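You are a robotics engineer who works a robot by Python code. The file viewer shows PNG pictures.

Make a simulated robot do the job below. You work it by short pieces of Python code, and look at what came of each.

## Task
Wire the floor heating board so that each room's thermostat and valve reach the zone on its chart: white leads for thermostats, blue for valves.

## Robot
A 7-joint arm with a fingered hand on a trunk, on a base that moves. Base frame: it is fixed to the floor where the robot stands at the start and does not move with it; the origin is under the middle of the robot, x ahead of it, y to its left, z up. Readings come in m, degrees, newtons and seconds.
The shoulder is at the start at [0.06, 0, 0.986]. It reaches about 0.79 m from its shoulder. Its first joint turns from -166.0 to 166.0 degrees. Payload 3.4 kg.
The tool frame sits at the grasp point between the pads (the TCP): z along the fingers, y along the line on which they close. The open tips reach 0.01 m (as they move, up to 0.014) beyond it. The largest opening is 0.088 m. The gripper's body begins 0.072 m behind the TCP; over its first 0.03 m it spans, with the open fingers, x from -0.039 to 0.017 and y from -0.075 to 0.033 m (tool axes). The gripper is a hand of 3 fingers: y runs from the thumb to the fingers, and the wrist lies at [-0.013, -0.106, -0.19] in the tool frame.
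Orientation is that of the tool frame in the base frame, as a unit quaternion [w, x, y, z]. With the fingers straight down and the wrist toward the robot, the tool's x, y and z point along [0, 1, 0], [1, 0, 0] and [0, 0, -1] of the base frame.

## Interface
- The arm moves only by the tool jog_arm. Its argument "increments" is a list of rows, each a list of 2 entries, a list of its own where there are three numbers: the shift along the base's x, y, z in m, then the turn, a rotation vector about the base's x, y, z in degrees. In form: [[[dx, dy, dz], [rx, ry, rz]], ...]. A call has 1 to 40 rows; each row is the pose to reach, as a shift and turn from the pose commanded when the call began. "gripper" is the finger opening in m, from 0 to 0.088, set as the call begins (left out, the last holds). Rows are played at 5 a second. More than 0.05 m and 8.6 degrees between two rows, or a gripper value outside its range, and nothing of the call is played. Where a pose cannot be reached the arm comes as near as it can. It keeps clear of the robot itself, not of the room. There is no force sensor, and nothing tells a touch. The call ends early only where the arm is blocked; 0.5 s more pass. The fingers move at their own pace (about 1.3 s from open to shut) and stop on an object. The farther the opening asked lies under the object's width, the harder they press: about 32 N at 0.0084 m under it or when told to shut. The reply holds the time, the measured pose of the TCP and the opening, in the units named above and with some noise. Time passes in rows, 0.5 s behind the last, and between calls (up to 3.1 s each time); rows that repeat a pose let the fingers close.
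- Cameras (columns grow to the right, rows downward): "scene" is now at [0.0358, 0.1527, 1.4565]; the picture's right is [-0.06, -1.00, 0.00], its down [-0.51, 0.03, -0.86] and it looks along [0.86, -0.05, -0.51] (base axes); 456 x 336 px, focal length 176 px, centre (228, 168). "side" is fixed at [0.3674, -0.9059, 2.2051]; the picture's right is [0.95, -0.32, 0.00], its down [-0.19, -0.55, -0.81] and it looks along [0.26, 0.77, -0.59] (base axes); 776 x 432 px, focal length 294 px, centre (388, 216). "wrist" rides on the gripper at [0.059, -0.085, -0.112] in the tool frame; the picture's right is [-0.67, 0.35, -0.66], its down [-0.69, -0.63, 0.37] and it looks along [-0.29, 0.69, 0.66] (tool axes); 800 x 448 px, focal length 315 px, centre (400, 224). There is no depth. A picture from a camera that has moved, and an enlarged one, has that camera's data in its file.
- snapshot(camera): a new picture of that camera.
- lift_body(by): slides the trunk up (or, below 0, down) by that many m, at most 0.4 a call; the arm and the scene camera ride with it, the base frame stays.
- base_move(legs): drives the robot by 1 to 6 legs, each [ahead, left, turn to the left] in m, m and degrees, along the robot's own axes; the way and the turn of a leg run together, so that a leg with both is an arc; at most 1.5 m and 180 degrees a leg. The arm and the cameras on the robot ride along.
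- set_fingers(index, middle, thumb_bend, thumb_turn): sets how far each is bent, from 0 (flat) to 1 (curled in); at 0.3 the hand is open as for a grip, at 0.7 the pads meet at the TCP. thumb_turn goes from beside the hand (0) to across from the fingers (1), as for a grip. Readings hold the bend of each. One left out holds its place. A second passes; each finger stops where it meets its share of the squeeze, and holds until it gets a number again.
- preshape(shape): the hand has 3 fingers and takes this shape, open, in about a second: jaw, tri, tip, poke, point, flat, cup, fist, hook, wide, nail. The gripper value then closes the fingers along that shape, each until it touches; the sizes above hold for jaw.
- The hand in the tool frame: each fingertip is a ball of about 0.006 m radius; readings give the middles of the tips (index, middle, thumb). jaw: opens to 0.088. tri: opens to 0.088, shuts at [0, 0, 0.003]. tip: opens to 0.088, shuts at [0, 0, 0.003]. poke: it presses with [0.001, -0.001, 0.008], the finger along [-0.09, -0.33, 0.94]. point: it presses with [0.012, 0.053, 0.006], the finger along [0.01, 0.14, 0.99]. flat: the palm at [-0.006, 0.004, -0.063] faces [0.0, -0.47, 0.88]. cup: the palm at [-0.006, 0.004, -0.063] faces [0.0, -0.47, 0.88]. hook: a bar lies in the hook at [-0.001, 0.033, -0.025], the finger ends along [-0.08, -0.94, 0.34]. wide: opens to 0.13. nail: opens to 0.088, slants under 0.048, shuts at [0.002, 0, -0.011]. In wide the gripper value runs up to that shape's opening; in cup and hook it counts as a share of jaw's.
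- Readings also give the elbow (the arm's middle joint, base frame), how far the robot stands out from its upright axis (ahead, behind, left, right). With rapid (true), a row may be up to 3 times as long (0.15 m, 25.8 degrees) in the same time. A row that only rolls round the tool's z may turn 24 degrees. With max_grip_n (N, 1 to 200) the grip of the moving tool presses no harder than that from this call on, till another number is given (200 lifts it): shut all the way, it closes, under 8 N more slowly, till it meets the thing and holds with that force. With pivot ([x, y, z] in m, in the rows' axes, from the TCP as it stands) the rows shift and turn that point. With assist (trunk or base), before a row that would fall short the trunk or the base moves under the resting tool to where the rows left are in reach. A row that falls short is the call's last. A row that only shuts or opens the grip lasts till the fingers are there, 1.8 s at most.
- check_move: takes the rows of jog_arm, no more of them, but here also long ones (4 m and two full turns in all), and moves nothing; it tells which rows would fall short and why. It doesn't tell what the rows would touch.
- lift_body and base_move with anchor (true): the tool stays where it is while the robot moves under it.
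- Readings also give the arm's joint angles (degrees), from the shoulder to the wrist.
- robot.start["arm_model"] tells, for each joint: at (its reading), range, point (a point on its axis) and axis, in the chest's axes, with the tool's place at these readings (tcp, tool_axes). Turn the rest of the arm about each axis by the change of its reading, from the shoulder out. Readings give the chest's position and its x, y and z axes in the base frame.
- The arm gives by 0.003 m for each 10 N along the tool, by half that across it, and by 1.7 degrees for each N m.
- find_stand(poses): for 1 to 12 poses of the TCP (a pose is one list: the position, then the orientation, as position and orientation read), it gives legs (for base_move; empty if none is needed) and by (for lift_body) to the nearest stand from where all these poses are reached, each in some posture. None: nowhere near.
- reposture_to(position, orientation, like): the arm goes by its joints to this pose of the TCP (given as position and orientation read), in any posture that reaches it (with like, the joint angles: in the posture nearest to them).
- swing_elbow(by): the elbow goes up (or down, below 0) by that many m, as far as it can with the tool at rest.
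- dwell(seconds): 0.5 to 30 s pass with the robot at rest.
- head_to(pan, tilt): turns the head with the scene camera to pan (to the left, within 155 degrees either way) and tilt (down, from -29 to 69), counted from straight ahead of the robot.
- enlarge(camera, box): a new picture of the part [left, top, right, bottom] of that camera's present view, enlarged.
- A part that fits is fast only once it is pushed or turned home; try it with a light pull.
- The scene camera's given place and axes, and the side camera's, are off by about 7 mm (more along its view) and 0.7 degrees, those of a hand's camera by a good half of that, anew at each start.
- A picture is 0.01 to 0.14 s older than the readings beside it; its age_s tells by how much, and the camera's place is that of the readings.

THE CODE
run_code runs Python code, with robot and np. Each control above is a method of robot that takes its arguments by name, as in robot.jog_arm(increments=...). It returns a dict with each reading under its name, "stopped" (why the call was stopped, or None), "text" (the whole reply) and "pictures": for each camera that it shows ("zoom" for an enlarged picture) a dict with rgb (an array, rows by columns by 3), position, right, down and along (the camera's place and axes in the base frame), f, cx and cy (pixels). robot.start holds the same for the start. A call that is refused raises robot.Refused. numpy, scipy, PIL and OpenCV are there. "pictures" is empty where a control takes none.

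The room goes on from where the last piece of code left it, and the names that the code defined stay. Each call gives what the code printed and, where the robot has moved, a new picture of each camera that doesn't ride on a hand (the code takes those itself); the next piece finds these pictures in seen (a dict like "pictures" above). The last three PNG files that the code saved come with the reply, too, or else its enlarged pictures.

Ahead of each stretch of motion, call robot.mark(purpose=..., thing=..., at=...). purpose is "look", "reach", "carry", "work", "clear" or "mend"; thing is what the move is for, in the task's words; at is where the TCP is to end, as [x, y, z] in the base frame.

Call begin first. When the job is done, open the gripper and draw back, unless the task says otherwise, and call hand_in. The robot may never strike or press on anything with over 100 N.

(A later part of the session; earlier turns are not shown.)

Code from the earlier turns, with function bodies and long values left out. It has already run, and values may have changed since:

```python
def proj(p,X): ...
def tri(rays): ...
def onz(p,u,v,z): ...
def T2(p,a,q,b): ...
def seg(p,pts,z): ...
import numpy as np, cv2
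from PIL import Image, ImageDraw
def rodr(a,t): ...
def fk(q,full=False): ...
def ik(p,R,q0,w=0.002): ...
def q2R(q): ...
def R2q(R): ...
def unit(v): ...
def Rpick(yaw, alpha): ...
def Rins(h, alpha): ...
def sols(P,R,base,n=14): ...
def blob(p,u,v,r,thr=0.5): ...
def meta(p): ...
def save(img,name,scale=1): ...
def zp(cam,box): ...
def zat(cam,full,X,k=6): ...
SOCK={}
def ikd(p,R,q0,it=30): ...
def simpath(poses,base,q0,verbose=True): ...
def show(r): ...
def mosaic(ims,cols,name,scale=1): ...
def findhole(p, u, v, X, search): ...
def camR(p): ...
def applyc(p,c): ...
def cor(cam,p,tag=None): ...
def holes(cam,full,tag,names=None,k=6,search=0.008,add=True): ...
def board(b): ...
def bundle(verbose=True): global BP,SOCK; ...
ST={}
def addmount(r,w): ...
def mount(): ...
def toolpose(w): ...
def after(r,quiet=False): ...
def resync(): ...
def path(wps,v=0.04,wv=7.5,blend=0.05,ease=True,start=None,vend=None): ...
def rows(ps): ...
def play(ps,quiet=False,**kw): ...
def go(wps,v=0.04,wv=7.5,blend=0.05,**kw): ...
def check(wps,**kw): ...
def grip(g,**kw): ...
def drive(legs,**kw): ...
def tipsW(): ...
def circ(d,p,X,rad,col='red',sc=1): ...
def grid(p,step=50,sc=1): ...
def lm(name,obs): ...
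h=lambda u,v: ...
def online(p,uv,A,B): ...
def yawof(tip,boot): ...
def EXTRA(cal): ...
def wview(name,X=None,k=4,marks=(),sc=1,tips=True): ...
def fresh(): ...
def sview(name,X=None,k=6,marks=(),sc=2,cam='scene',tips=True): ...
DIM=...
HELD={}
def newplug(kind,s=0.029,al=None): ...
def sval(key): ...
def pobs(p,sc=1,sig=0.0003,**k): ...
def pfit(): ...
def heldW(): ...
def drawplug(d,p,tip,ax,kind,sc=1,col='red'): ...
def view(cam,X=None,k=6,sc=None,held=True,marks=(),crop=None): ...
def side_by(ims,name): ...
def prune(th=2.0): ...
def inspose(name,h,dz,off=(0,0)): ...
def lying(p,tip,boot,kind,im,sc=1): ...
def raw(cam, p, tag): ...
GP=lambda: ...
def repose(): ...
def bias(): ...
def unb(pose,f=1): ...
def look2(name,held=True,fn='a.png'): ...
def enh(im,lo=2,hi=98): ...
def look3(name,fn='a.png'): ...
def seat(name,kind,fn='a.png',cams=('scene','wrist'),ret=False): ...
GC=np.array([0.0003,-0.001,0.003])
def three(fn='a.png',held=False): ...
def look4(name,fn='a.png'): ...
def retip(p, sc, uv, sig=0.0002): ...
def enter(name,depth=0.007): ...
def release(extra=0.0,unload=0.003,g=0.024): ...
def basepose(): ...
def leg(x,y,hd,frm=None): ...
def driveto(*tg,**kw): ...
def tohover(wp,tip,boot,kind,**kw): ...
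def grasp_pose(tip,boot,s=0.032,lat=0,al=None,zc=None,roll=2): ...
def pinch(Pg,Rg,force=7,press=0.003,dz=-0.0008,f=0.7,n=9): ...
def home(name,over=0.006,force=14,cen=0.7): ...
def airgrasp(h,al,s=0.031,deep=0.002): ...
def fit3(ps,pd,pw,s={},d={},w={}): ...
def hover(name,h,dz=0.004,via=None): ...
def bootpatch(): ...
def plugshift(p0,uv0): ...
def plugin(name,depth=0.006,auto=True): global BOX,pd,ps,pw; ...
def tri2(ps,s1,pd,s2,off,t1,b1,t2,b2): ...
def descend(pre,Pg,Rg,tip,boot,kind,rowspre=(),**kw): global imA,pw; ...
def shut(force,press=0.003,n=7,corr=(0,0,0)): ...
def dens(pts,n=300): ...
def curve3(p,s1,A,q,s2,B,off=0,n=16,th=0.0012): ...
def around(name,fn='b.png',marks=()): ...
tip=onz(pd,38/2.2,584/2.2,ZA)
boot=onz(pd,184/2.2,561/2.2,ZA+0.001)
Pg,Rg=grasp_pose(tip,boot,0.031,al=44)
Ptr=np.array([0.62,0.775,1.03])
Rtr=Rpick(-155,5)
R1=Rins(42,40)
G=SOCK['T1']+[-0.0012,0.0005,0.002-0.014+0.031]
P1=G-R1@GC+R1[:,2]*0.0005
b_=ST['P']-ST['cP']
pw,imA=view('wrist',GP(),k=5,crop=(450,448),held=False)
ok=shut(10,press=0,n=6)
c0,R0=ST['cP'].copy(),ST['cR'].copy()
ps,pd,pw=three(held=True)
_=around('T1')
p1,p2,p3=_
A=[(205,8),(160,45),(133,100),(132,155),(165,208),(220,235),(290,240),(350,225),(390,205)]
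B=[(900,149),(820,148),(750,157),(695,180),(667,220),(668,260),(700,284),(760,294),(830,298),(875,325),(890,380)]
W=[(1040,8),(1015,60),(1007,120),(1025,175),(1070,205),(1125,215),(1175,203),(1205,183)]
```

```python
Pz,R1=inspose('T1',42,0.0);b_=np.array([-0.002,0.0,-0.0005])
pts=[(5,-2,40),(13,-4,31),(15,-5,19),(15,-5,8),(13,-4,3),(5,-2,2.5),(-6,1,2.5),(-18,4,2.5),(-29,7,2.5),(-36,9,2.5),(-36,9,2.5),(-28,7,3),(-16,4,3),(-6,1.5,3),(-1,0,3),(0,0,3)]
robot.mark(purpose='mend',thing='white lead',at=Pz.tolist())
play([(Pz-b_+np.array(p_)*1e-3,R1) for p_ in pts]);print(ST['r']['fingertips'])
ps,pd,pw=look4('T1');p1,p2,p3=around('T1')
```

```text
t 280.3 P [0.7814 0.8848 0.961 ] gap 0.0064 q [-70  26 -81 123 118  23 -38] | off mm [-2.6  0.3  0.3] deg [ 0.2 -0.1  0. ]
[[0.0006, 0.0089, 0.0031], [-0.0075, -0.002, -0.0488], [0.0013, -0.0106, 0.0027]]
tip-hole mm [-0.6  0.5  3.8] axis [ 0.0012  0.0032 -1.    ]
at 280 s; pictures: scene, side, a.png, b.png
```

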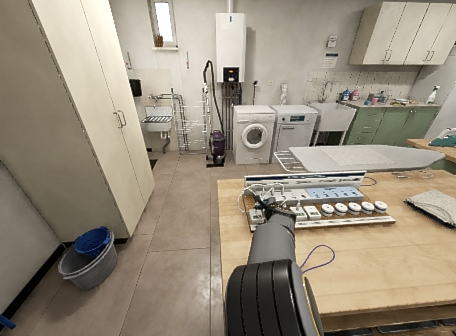

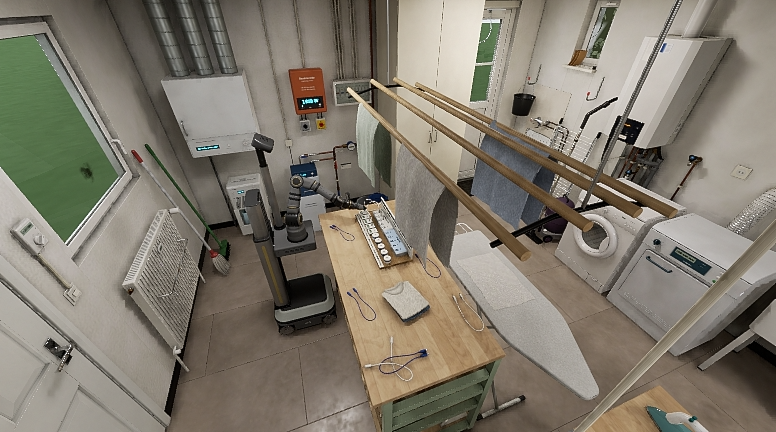

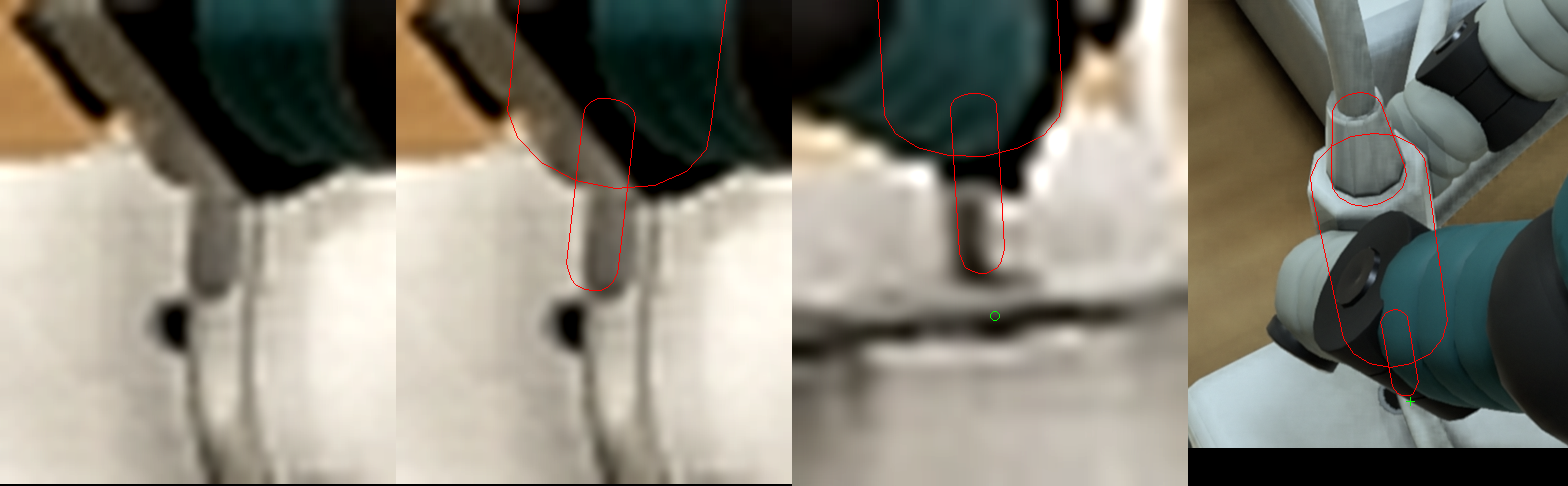

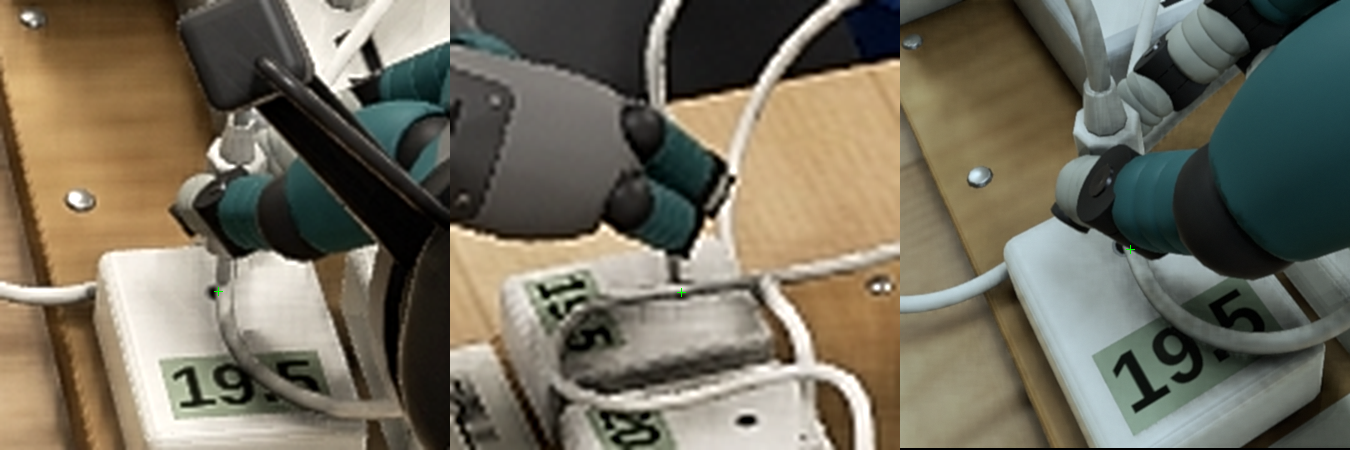

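```python
retip(pd,18,(181,273));retip(ps,11,(212,299));e=(heldW()[0]-SOCK['T1'])*1e3;print(e)
c0,R0=ST['cP'].copy(),ST['cR'].copy()
pts=[(0,3,3.2),(0,6,2),(0,6,1.2),(0,1,1.2),(0,-7,1.2),(0,-16,1.2),(0,-24,1.2),(0,-28,1.2),(0,-27,2),(0,-19,3),(0,-9,3),(0,-2,3),(0,0.5,3)]
play([(c0+(np.array(p_)-e)*1e-3,R0) for p_ in pts]);print(ST['r']['fingertips'])
ps,pd,pw=look4('T1');p1,p2,p3=around('T1')
```

```text
retip [-0.7  0.1 -0.2]
retip [-0.4 -1.  -0.1]
[-1.6418 -0.4471  3.5323]
t 283.4 P [0.7841 0.8854 0.9595] gap 0.0076 q [-69  27 -80 122 119  23 -37] | off mm [-1.6 -0.  -0.7] deg [ 0.1 -0.1 -0. ]
[[0.0006, 0.0089, 0.0031], [-0.0075, -0.002, -0.0488], [0.0003, -0.0105, 0.0015]]
tip-hole mm [1.  0.1 2. ] axis [ 0.0019  0.0024 -1.    ]
at 283 s; pictures: scene, side, a.png, b.png
```

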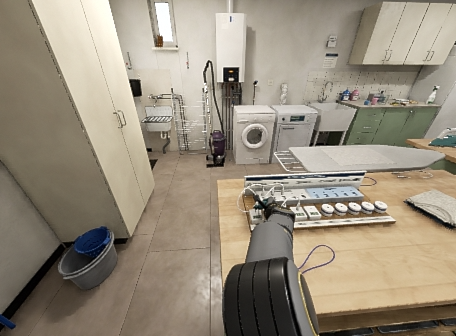

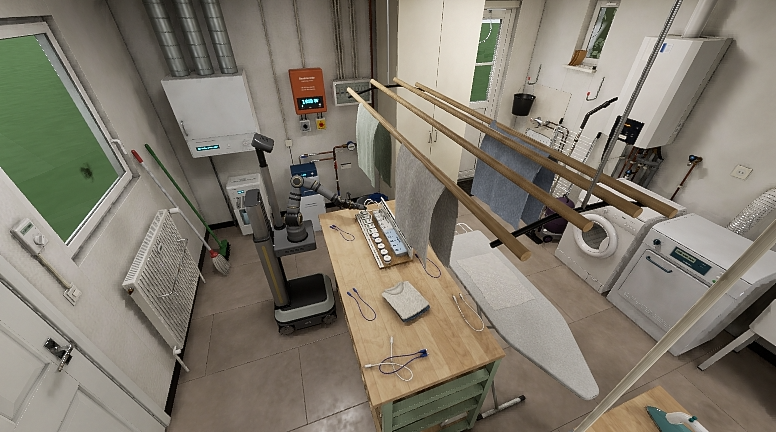

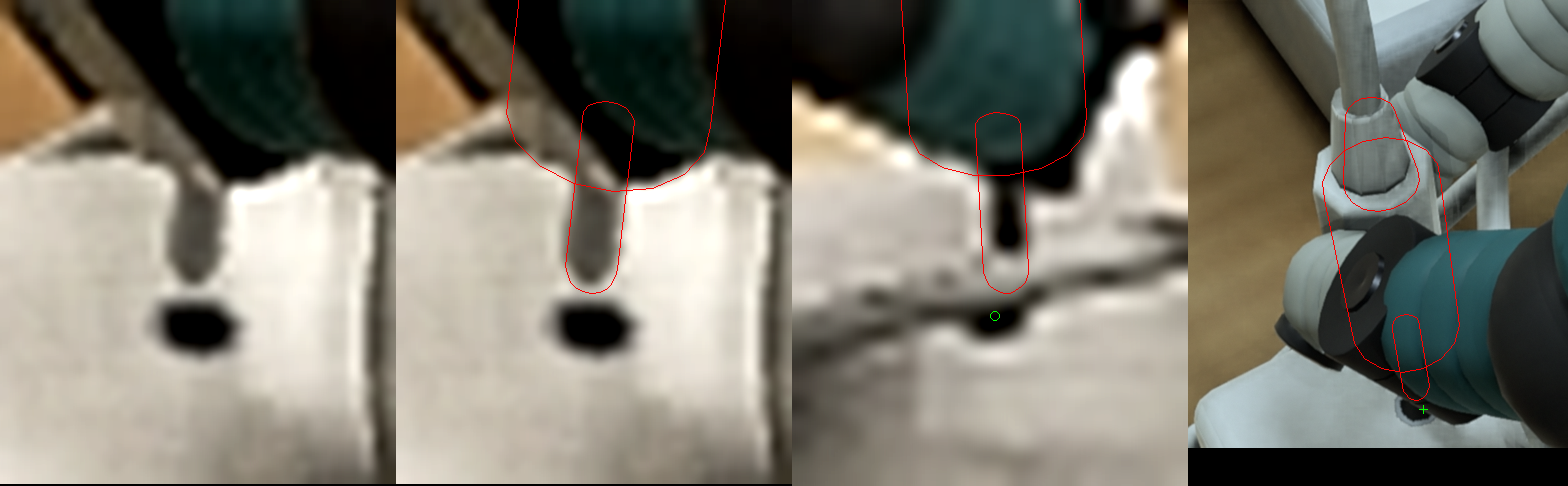

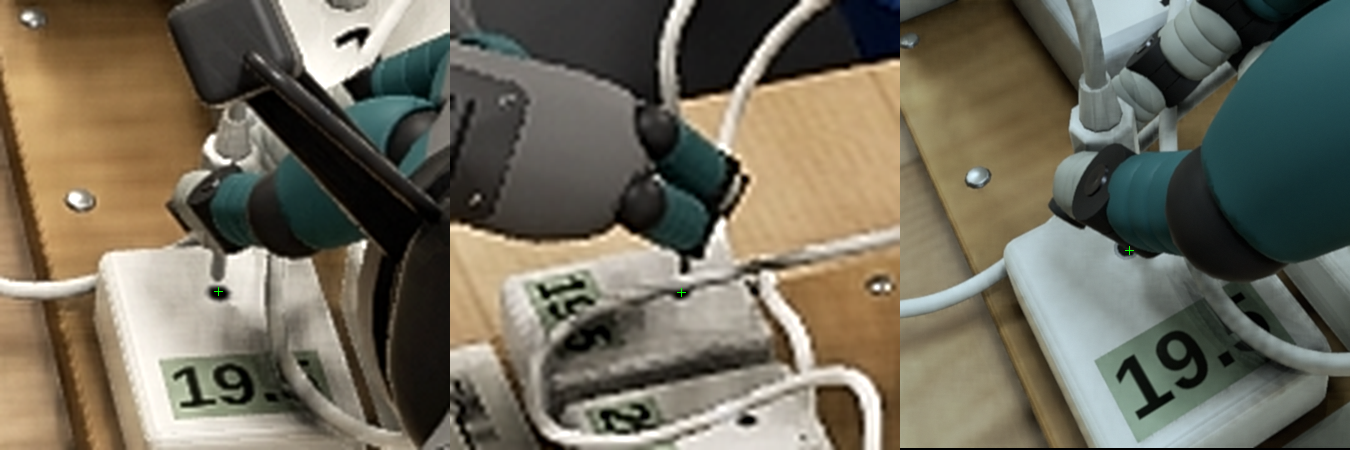

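```python
retip(ps,11,(194,285));print(plugin('T1'))
```

```text
retip [ 0.1 -0.1  0.1]
shift [-1.1 -0.  -2.1]
t 284.9 P [0.7816 0.8859 0.952 ] gap 0.0077 q [-68  29 -80 123 122  25 -39] | off mm [-2.9  0.5  0.9] deg [ 0.2 -0.3 -0.1]
[[0.0006, 0.0089, 0.0031], [-0.0075, -0.002, -0.0488], [0.0003, -0.0105, 0.0015]] [-1.2  0.6 -5.4]
plug shift mm [-0.2 -0.5] score 0.91 depth -5.4
t 286.4 P [0.7822 0.8842 0.9407] gap 0.0067 q [-66  33 -78 123 126  28 -41] | off mm [-3.2 -0.8  4.2] deg [ 0.3 -0.4 -0.1]
[[0.0002, 0.0085, 0.0032], [-0.0075, -0.002, -0.0488], [0.0016, -0.0109, 0.0021]] [ -0.6  -1.  -16.7]
True
at 286 s; pictures: scene, side, a.png
```

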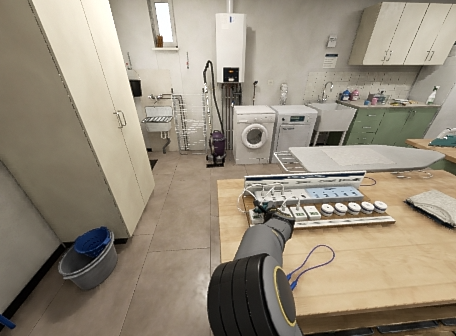

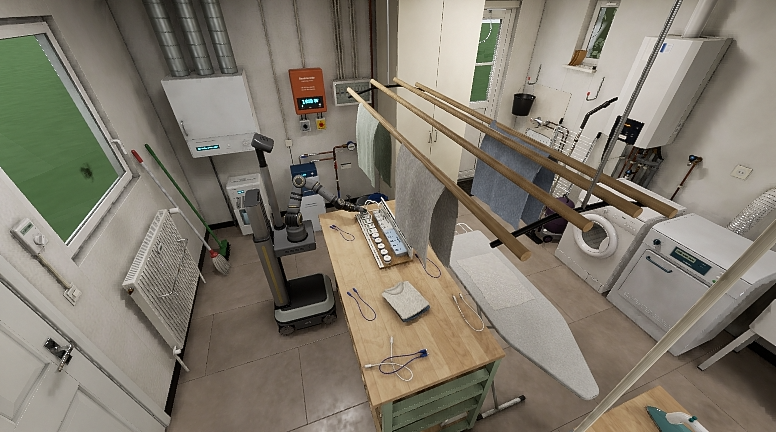

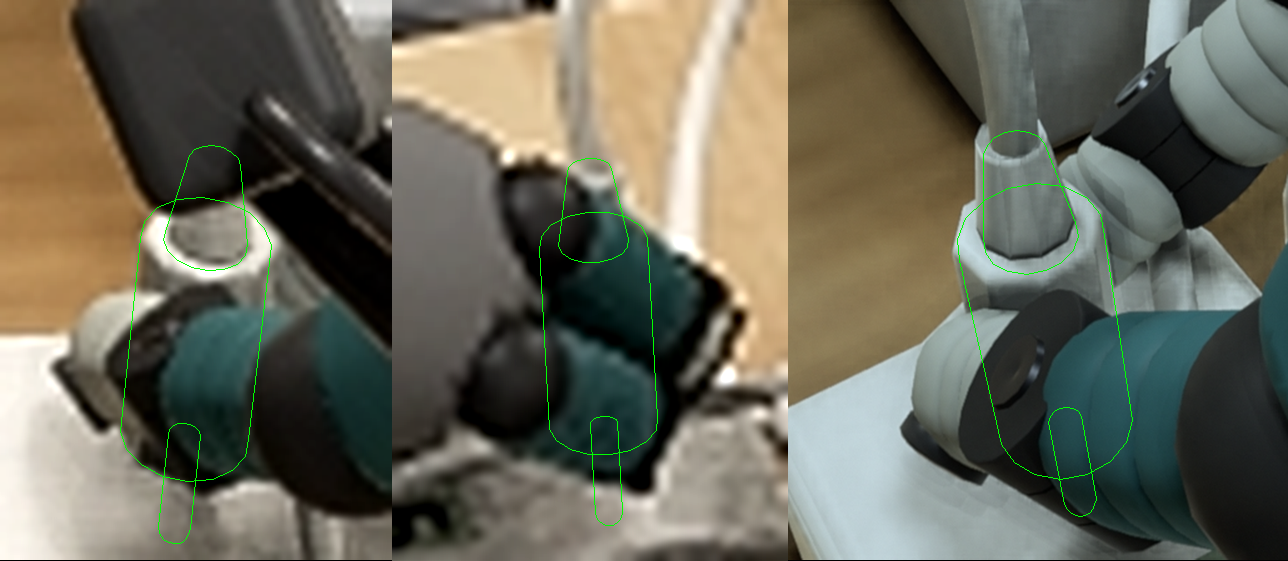

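```python
pre,back=release(unload=0.005)
wp=[back,(back[0]+[-0.05,-0.03,0.04],back[1]),(Ptr,Rtr)]
HELD.clear();robot.mark(purpose='clear',thing='white lead',at=Ptr.tolist())
play(pre+path(wp,start=pre[-1],blend=0.03),gripper=0.024)
def seats(names,fn='a.png',cam='side'):
    ims=[]
    for n_ in names:
        k_='w' if 'T' in n_ else 'b';s_=12 if cam=='side' else 7
        p_,a=view(cam,SOCK[n_]+[0,0,0.018],crop=(28,46) if cam=='side' else (48,79),sc=s_,held=False);a=enh(a,2,99.5)
        drawplug(ImageDraw.Draw(a),p_,SOCK[n_]-[0,0,DIM[k_]['pin']],np.array([0,0,-1.]),k_,s_,'lime');ImageDraw.Draw(a).text((4,4),n_,fill='red');ims.append(a)
    side_by(ims,fn)
seats(['T1','T3','T4','ZT3'])
```

```text
t 289.6 P [0.618  0.7773 1.03  ] gap 0.0256 q [ -76   58 -118  110   34   67   18] | off mm [-2.   2.3  0. ] deg [-0.1 -0.2  0. ]
at 290 s; pictures: scene, side, a.png
```

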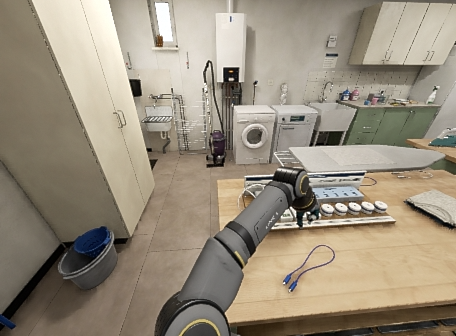

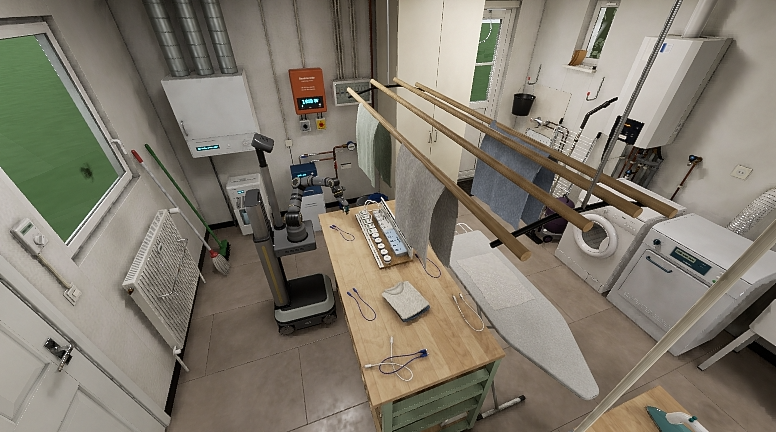

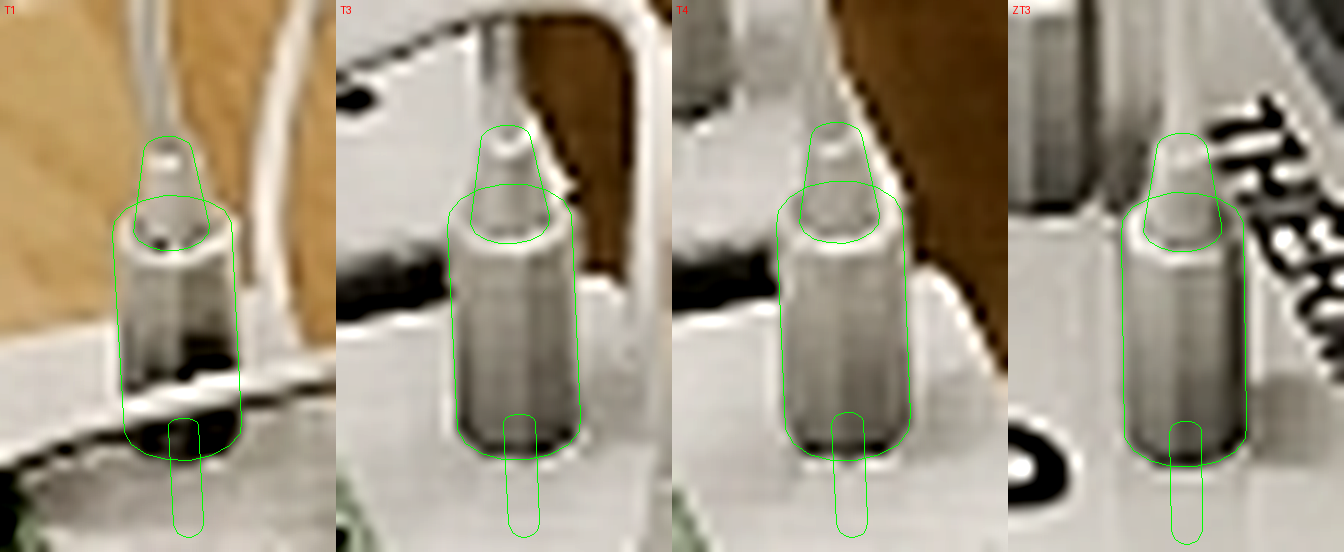

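```python
robot.mark(purpose='reach',thing='white lead',at=Pg.tolist())
driveto((0.10,-0.12,-0.9))
wp=[(Pg+[0,0,0.09],Rg),(Pg+[0,0,0.05],Rg)]
r=check(wp)
if 'every row' in r['text']: pw=tohover(wp,tip,boot,'w',blend=0.03)
```

```text
t 294.9 P [ 0.5009 -0.2359  1.0296] gap 0.0256 q [ -76   58 -118  110   34   67   18]
base [ 0.0958 -0.1296 -1.0808]
every row is in reach
fingertips at the last pose, as now bent (base frame): [[0.497, -0.249, 0.938], [0.524, -0.231, 0.972], [0.504, -0.212, 0.937]]
t 297.2 P [ 0.5024 -0.2316  0.9389] gap 0.0256 q [-41  77 -92  74  22 107  38] | off mm [-0.9 -0.1 -0. ] deg [-0.1 -0.   0. ]
[[0.0001, 0.0174, 0.0031], [-0.0068, -0.0033, -0.0392], [-0.0001, -0.0188, 0.002]]
at 297 s; pictures: scene, side, a.png
```

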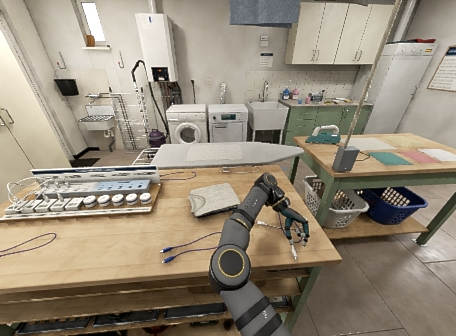

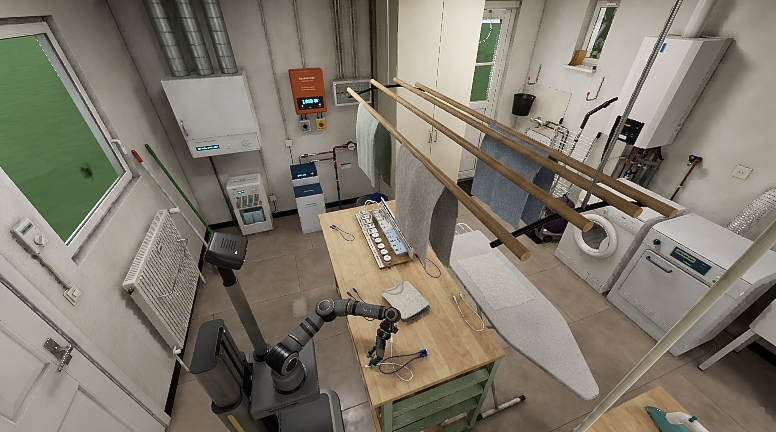

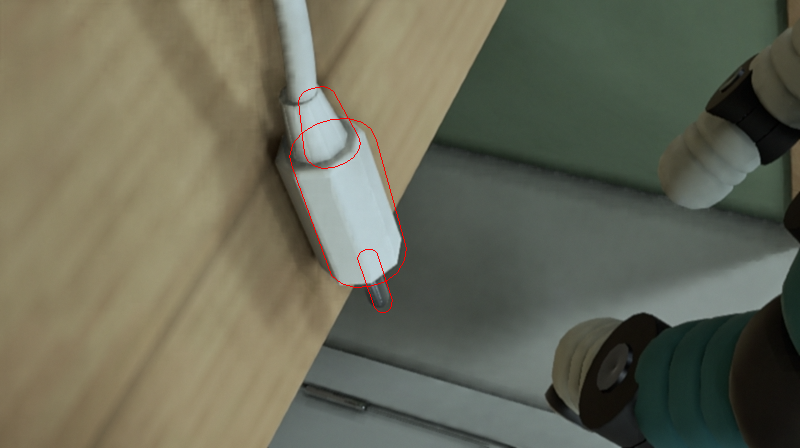

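```python
def down(Pg,Rg,tip,boot,kind,zs=(0.04,0.026,0.013,0.004,0.0),f=0.6):
    global pw,imA
    b_=(ST['P']-ST['cP'])*f;b_[2]=0.0012
    play([(Pg-b_+[0,0,z],Rg) for z in zs]);e=ST['P']-Pg
    print(np.round(tipsW()[0],4),np.round(tipsW()[2],4),'err',np.round(e*1e3,1))
    pw,imA=view('wrist',GP(),k=5,crop=(450,448),held=False);lying(pw,tip,boot,kind,imA);imA.save('a.png');return e
e=down(Pg,Rg,tip,boot,'w')
if np.linalg.norm(e[:2])<0.003 and e[2]<0.002: print(shut(10,corr=(-e[0]*.5,-e[1]*.5,0)))
```

```text
t 298.7 P [ 0.5037 -0.2304  0.8901] gap 0.0256 q [-42  81 -88  77  25 103  42] | off mm [-0.1  1.   2.4] deg [ 0.  -0.1  0.1]
[ 0.4986 -0.2473  0.8884] [ 0.5053 -0.2115  0.8887] err [0.5 1.1 1.2]
t 300.8 P [ 0.5033 -0.2313  0.8889] gap 0.0078 q [-42  81 -88  77  25 103  43] | off mm [-0.3  0.7  4.2] deg [-0.3 -0.   0.1]
[[0.0014, 0.0081, 0.0033], [-0.0072, -0.0029, -0.0461], [-0.0007, -0.0121, 0.0022]] [ 0.5006 -0.2392  0.8858] [ 0.5034 -0.2191  0.8873] gap 0.0203
True
at 301 s; pictures: scene, side, a.png
```

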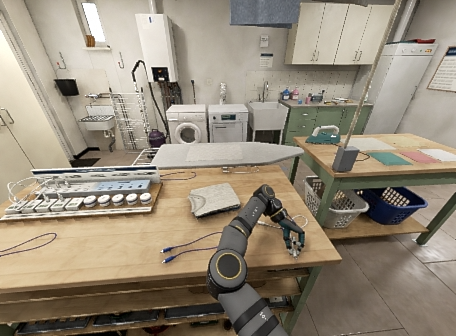

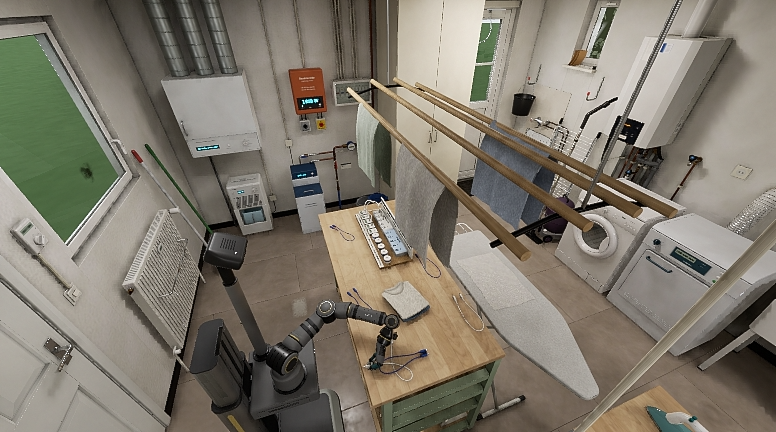

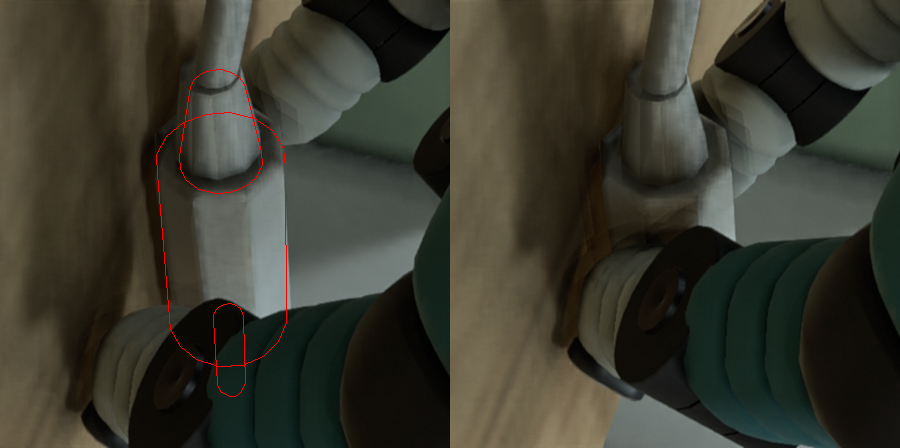

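```python
newplug('w',0.031,42)
c0=ST['cP'].copy()
robot.mark(purpose='carry',thing='white lead',at=[0.88,0.70,0.96])
ps_=[(c0+[0,0,0.006],Rg),(c0+[0.001,0,0.016],Rg)]
ps_+=path([(c0+[0.01,0,0.06],Rpick(172,50)),(np.array([0.545,-0.225,1.11]),Rpick(-170,68))],start=ps_[-1],v=0.025,wv=6,blend=0.03)
r=robot.check_move(increments=rows(ps_));print(len(ps_),r['text'])
def pile(X=(0.62,-0.22,0.95),fn='a.png',k=4):
    pd,c=view('side',np.array(X),crop=(456,400),sc=1.6,held=False,k=k)
    ps,a=view('scene',np.array(X),crop=(400,336),sc=1.9,held=False,k=k)
    side_by([enh(c,0.5,99.8),enh(a,0.5,99.8)],fn);return ps,pd
if 'every row' in r['text']:
    play(ps_);print(ST['r']['fingertips']);ps,pd=pile()
```

```text
12 would fall short: row 7, 8, 9, 10, 11, 12 (row 7: joint 6 at its end (1 is at the shoulder); short by 0.011 m and 2.0 degrees; the last pose is in reach with the trunk moved by 0.1 m; with assist the robot looks for a place from which the rows are in reach)
fingertips at the last pose, as now bent (base frame): [[0.543, -0.233, 1.108], [0.583, -0.215, 1.134], [0.539, -0.213, 1.11]]
at 301 s; pictures: scene, side
```

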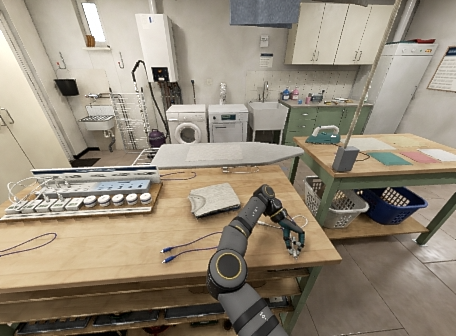

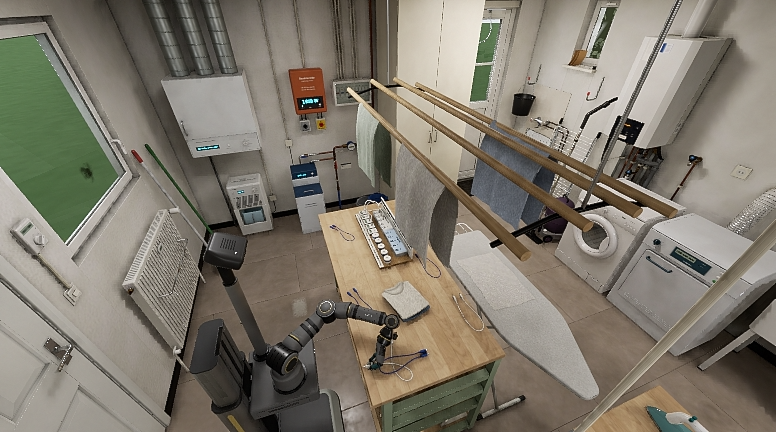

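```python
for yw,al_ in [(-160,58),(-150,62),(-140,65)]:
    ps_=[(c0+[0,0,0.006],Rg),(c0+[0.001,0,0.016],Rg)]
    ps_+=path([(c0+[0.008,0,0.06],Rpick(178,46)),(np.array([0.545,-0.235,1.11]),Rpick(yw,al_))],start=ps_[-1],v=0.025,wv=6,blend=0.03)
    r=robot.check_move(increments=rows(ps_));print(yw,al_,len(ps_),r['text'][:200])
    if 'every row' in r['text']: break
if 'every row' in r['text']:
    play(ps_);print(ST['r']['fingertips']);ps,pd=pile()
```

```text
-160 58 12 every row is in reach
fingertips at the last pose, as now bent (base frame): [[0.545, -0.243, 1.108], [0.576, -0.22, 1.14], [0.538, -0.224, 1.11]]
t 303.8 P [ 0.5442 -0.2342  1.1103] gap 0.0066 q [-34  64 -95  46   4 109   6] | off mm [-0.8  0.8  0.3] deg [-0.1  0.2  0. ]
[[0.0006, 0.0091, 0.0045], [-0.0077, -0.0017, -0.0465], [0.0007, -0.0122, 0.0026]]
at 304 s; pictures: scene, side, a.png
```

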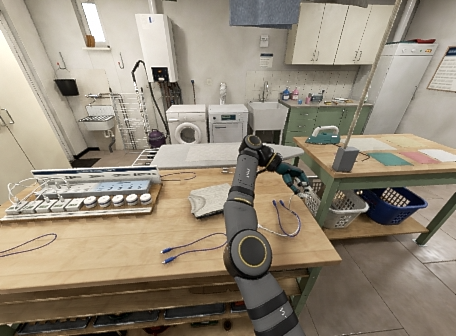

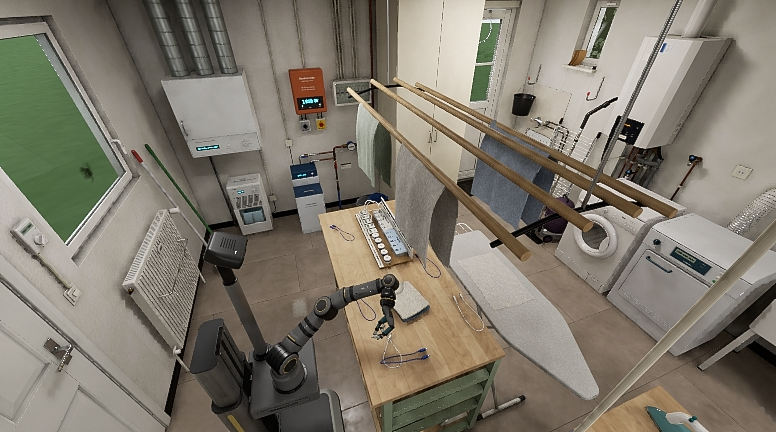

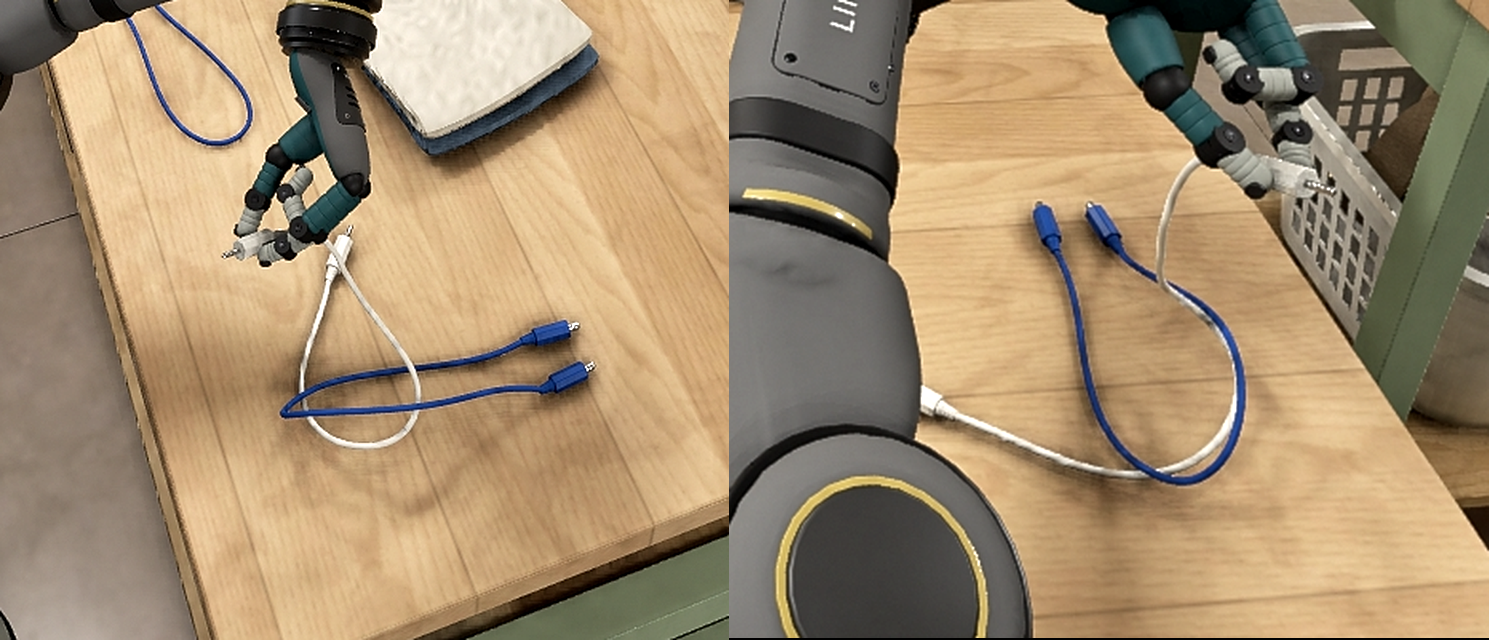

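```python
wp=[(np.array([0.58,-0.29,1.27]),Rpick(-122,70))]
r=check(wp)
if 'every row' in r['text']:
    go(wp,v=0.025,wv=6);print(ST['r']['fingertips']);ps,pd=pile((0.62,-0.24,1.02),k=3)
```

```text
every row is in reach
fingertips at the last pose, as now bent (base frame): [[0.585, -0.297, 1.268], [0.599, -0.253, 1.293], [0.567, -0.286, 1.269]]
t 307.1 P [ 0.5802 -0.2887  1.2698] gap 0.0087 q [-35  48 -95  38  -1  82 -26] | off mm [ 0.2  1.3 -0.2] deg [-0.1 -0.  -0.1]
[[0.0006, 0.0091, 0.0045], [-0.0077, -0.0017, -0.0465], [-0.0006, -0.0116, 0.0023]]
at 307 s; pictures: scene, side, a.png
```

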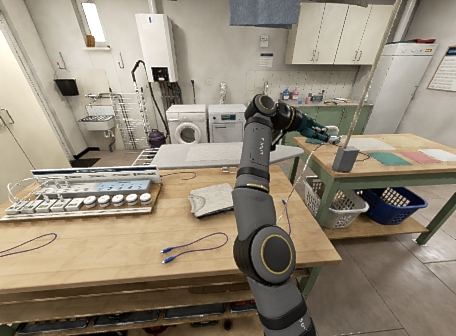

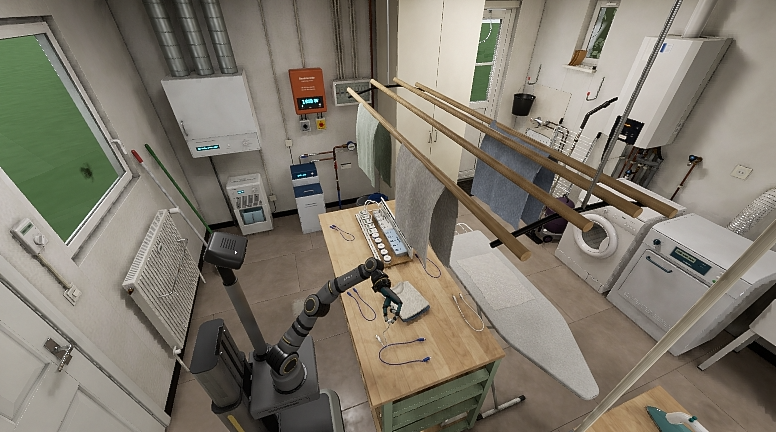

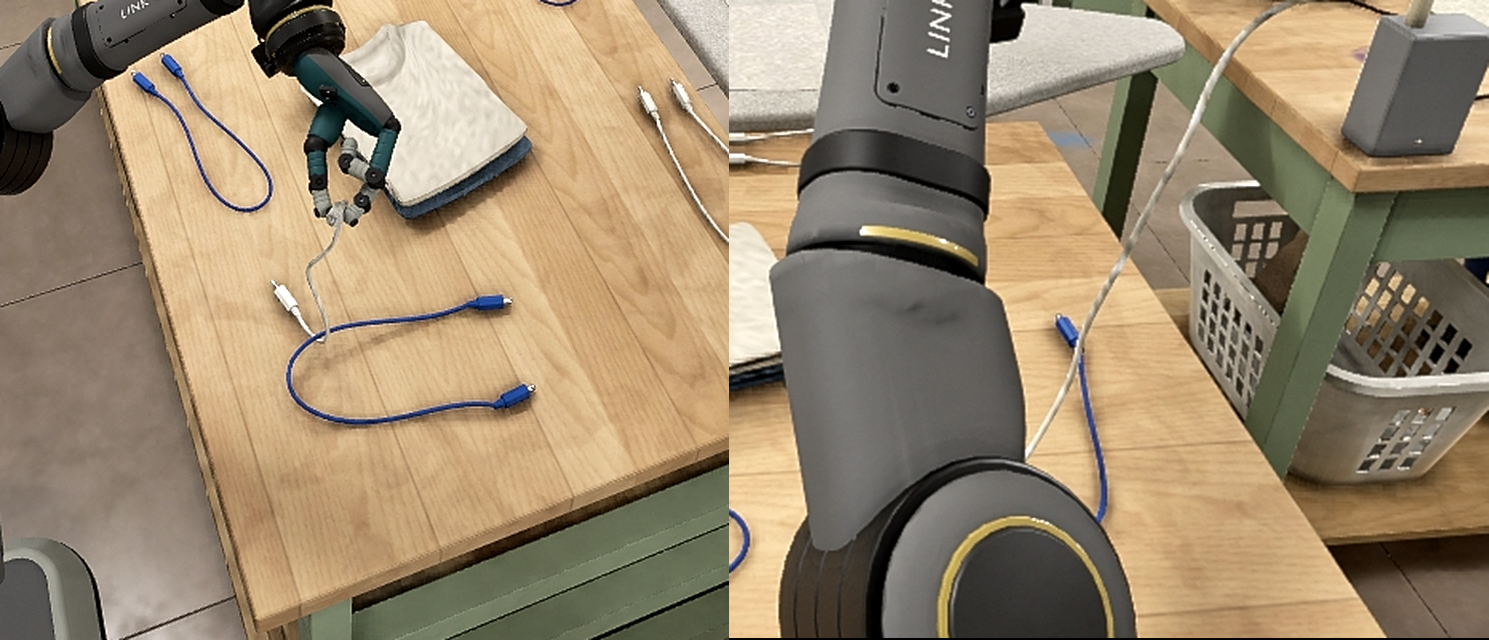

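```python
wp=[(np.array([0.595,-0.295,1.385]),Rpick(-95,75))]
r=check(wp)
if 'every row' in r['text']:
    go(wp,v=0.02,wv=6);print(ST['r']['fingertips']);ps,pd=pile((0.62,-0.22,1.02),k=3)
```

```text
would fall short: row 5 (row 5: the arm is stretched; short by 0.012 m and 3.0 degrees; the last pose is in reach with the trunk moved by 0.1 m; with assist the robot looks for a place from which the rows are in reach)
fingertips at the last pose, as now bent (base frame): [[0.602, -0.299, 1.383], [0.596, -0.251, 1.404], [0.582, -0.296, 1.386]]
at 310 s; pictures: scene, side
```

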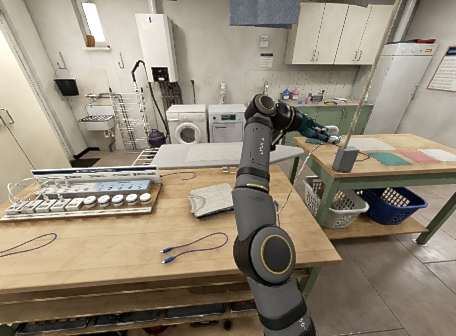

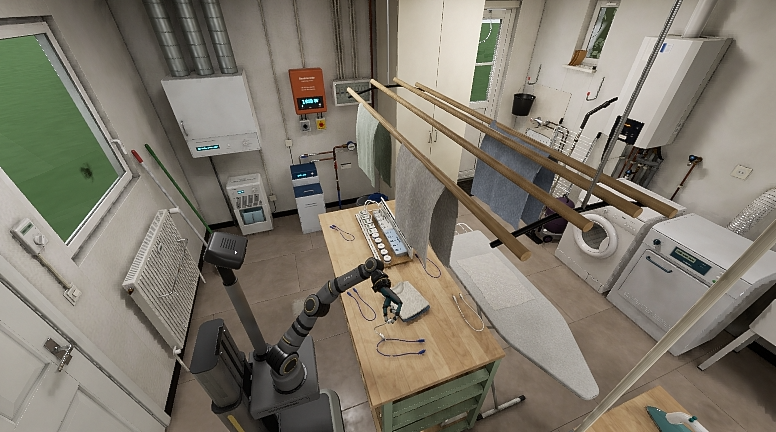

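```python
ps,pd=pile((0.62,-0.22,1.02),k=3)
wp=[(np.array([0.57,-0.27,1.38]),Rpick(-95,76))]
r=check(wp)
```

```text
every row is in reach
fingertips at the last pose, as now bent (base frame): [[0.577, -0.274, 1.378], [0.571, -0.226, 1.398], [0.557, -0.271, 1.381]]
at 310 s; pictures: scene, side, a.png
```

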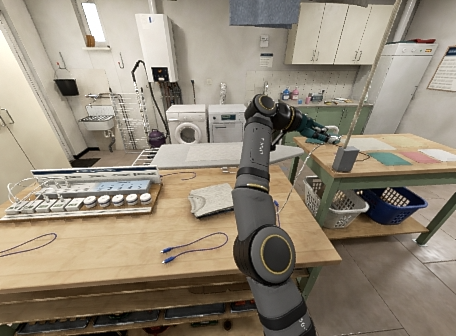

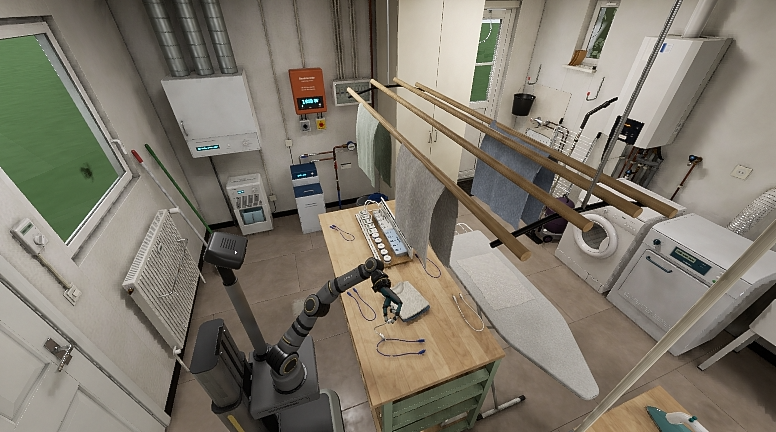

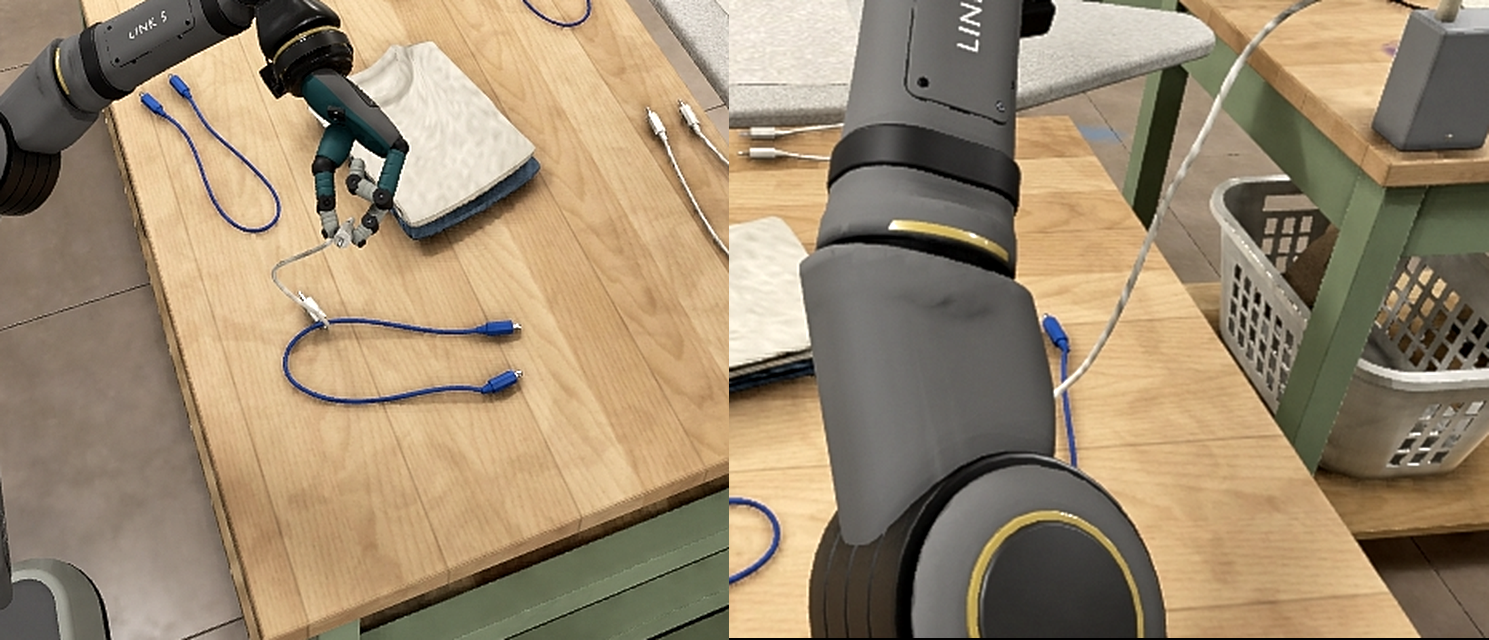

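```python
go(wp,v=0.018,wv=5);print(ST['r']['fingertips']);ps,pd=pile((0.60,-0.2,1.0),k=3)
```

```text
t 312.0 P [ 0.568  -0.2685  1.3791] gap 0.0087 q [-50  31 -95  41  -4  67 -48] | off mm [-2.   1.5 -0.9] deg [-0.2  0.  -0. ]
[[0.0006, 0.0091, 0.0045], [-0.0077, -0.0017, -0.0465], [-0.0006, -0.0116, 0.0023]]
at 312 s; pictures: scene, side, a.png
```

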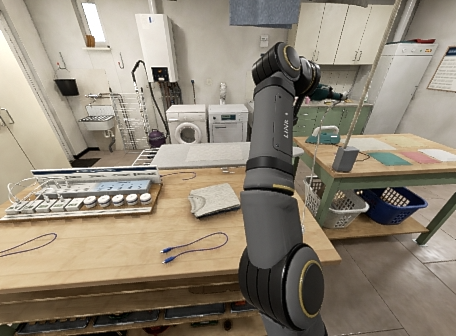

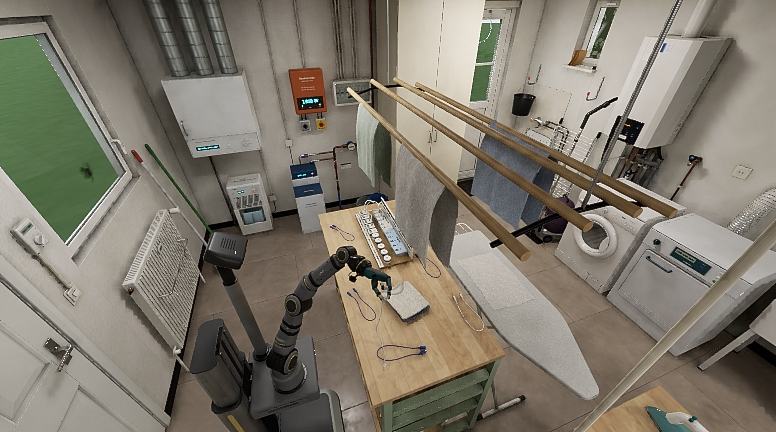

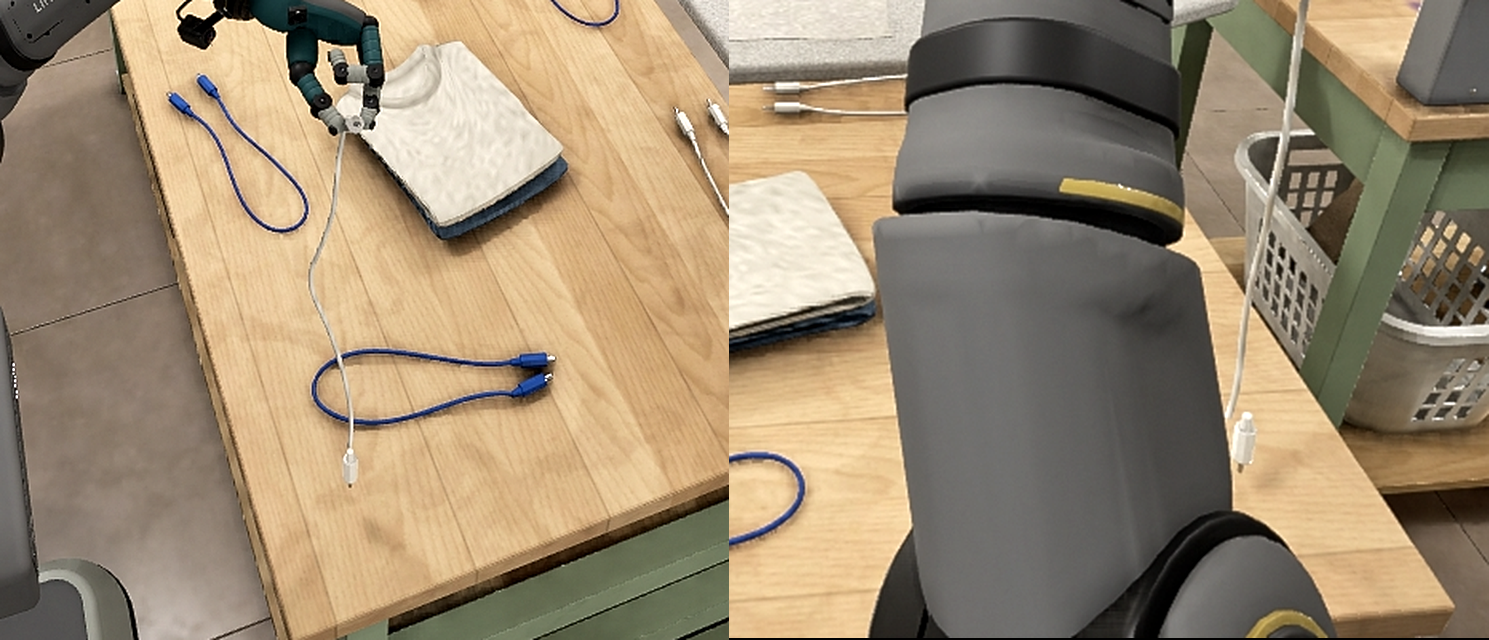

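```python
driveto((0.205,0.70,-1.0));print(ST['r']['fingertips'])
ps,pd=pile((0.66,0.62,1.1),k=3)
```

```text
t 319.7 P [0.6776 0.5608 1.3792] gap 0.0087 q [-50  31 -95  41  -4  67 -48]
base [ 0.2054  0.7008 -1.1477]
[[0.0006, 0.0091, 0.0045], [-0.0077, -0.0017, -0.0465], [-0.0006, -0.0116, 0.0023]]
at 320 s; pictures: scene, side, a.png
```

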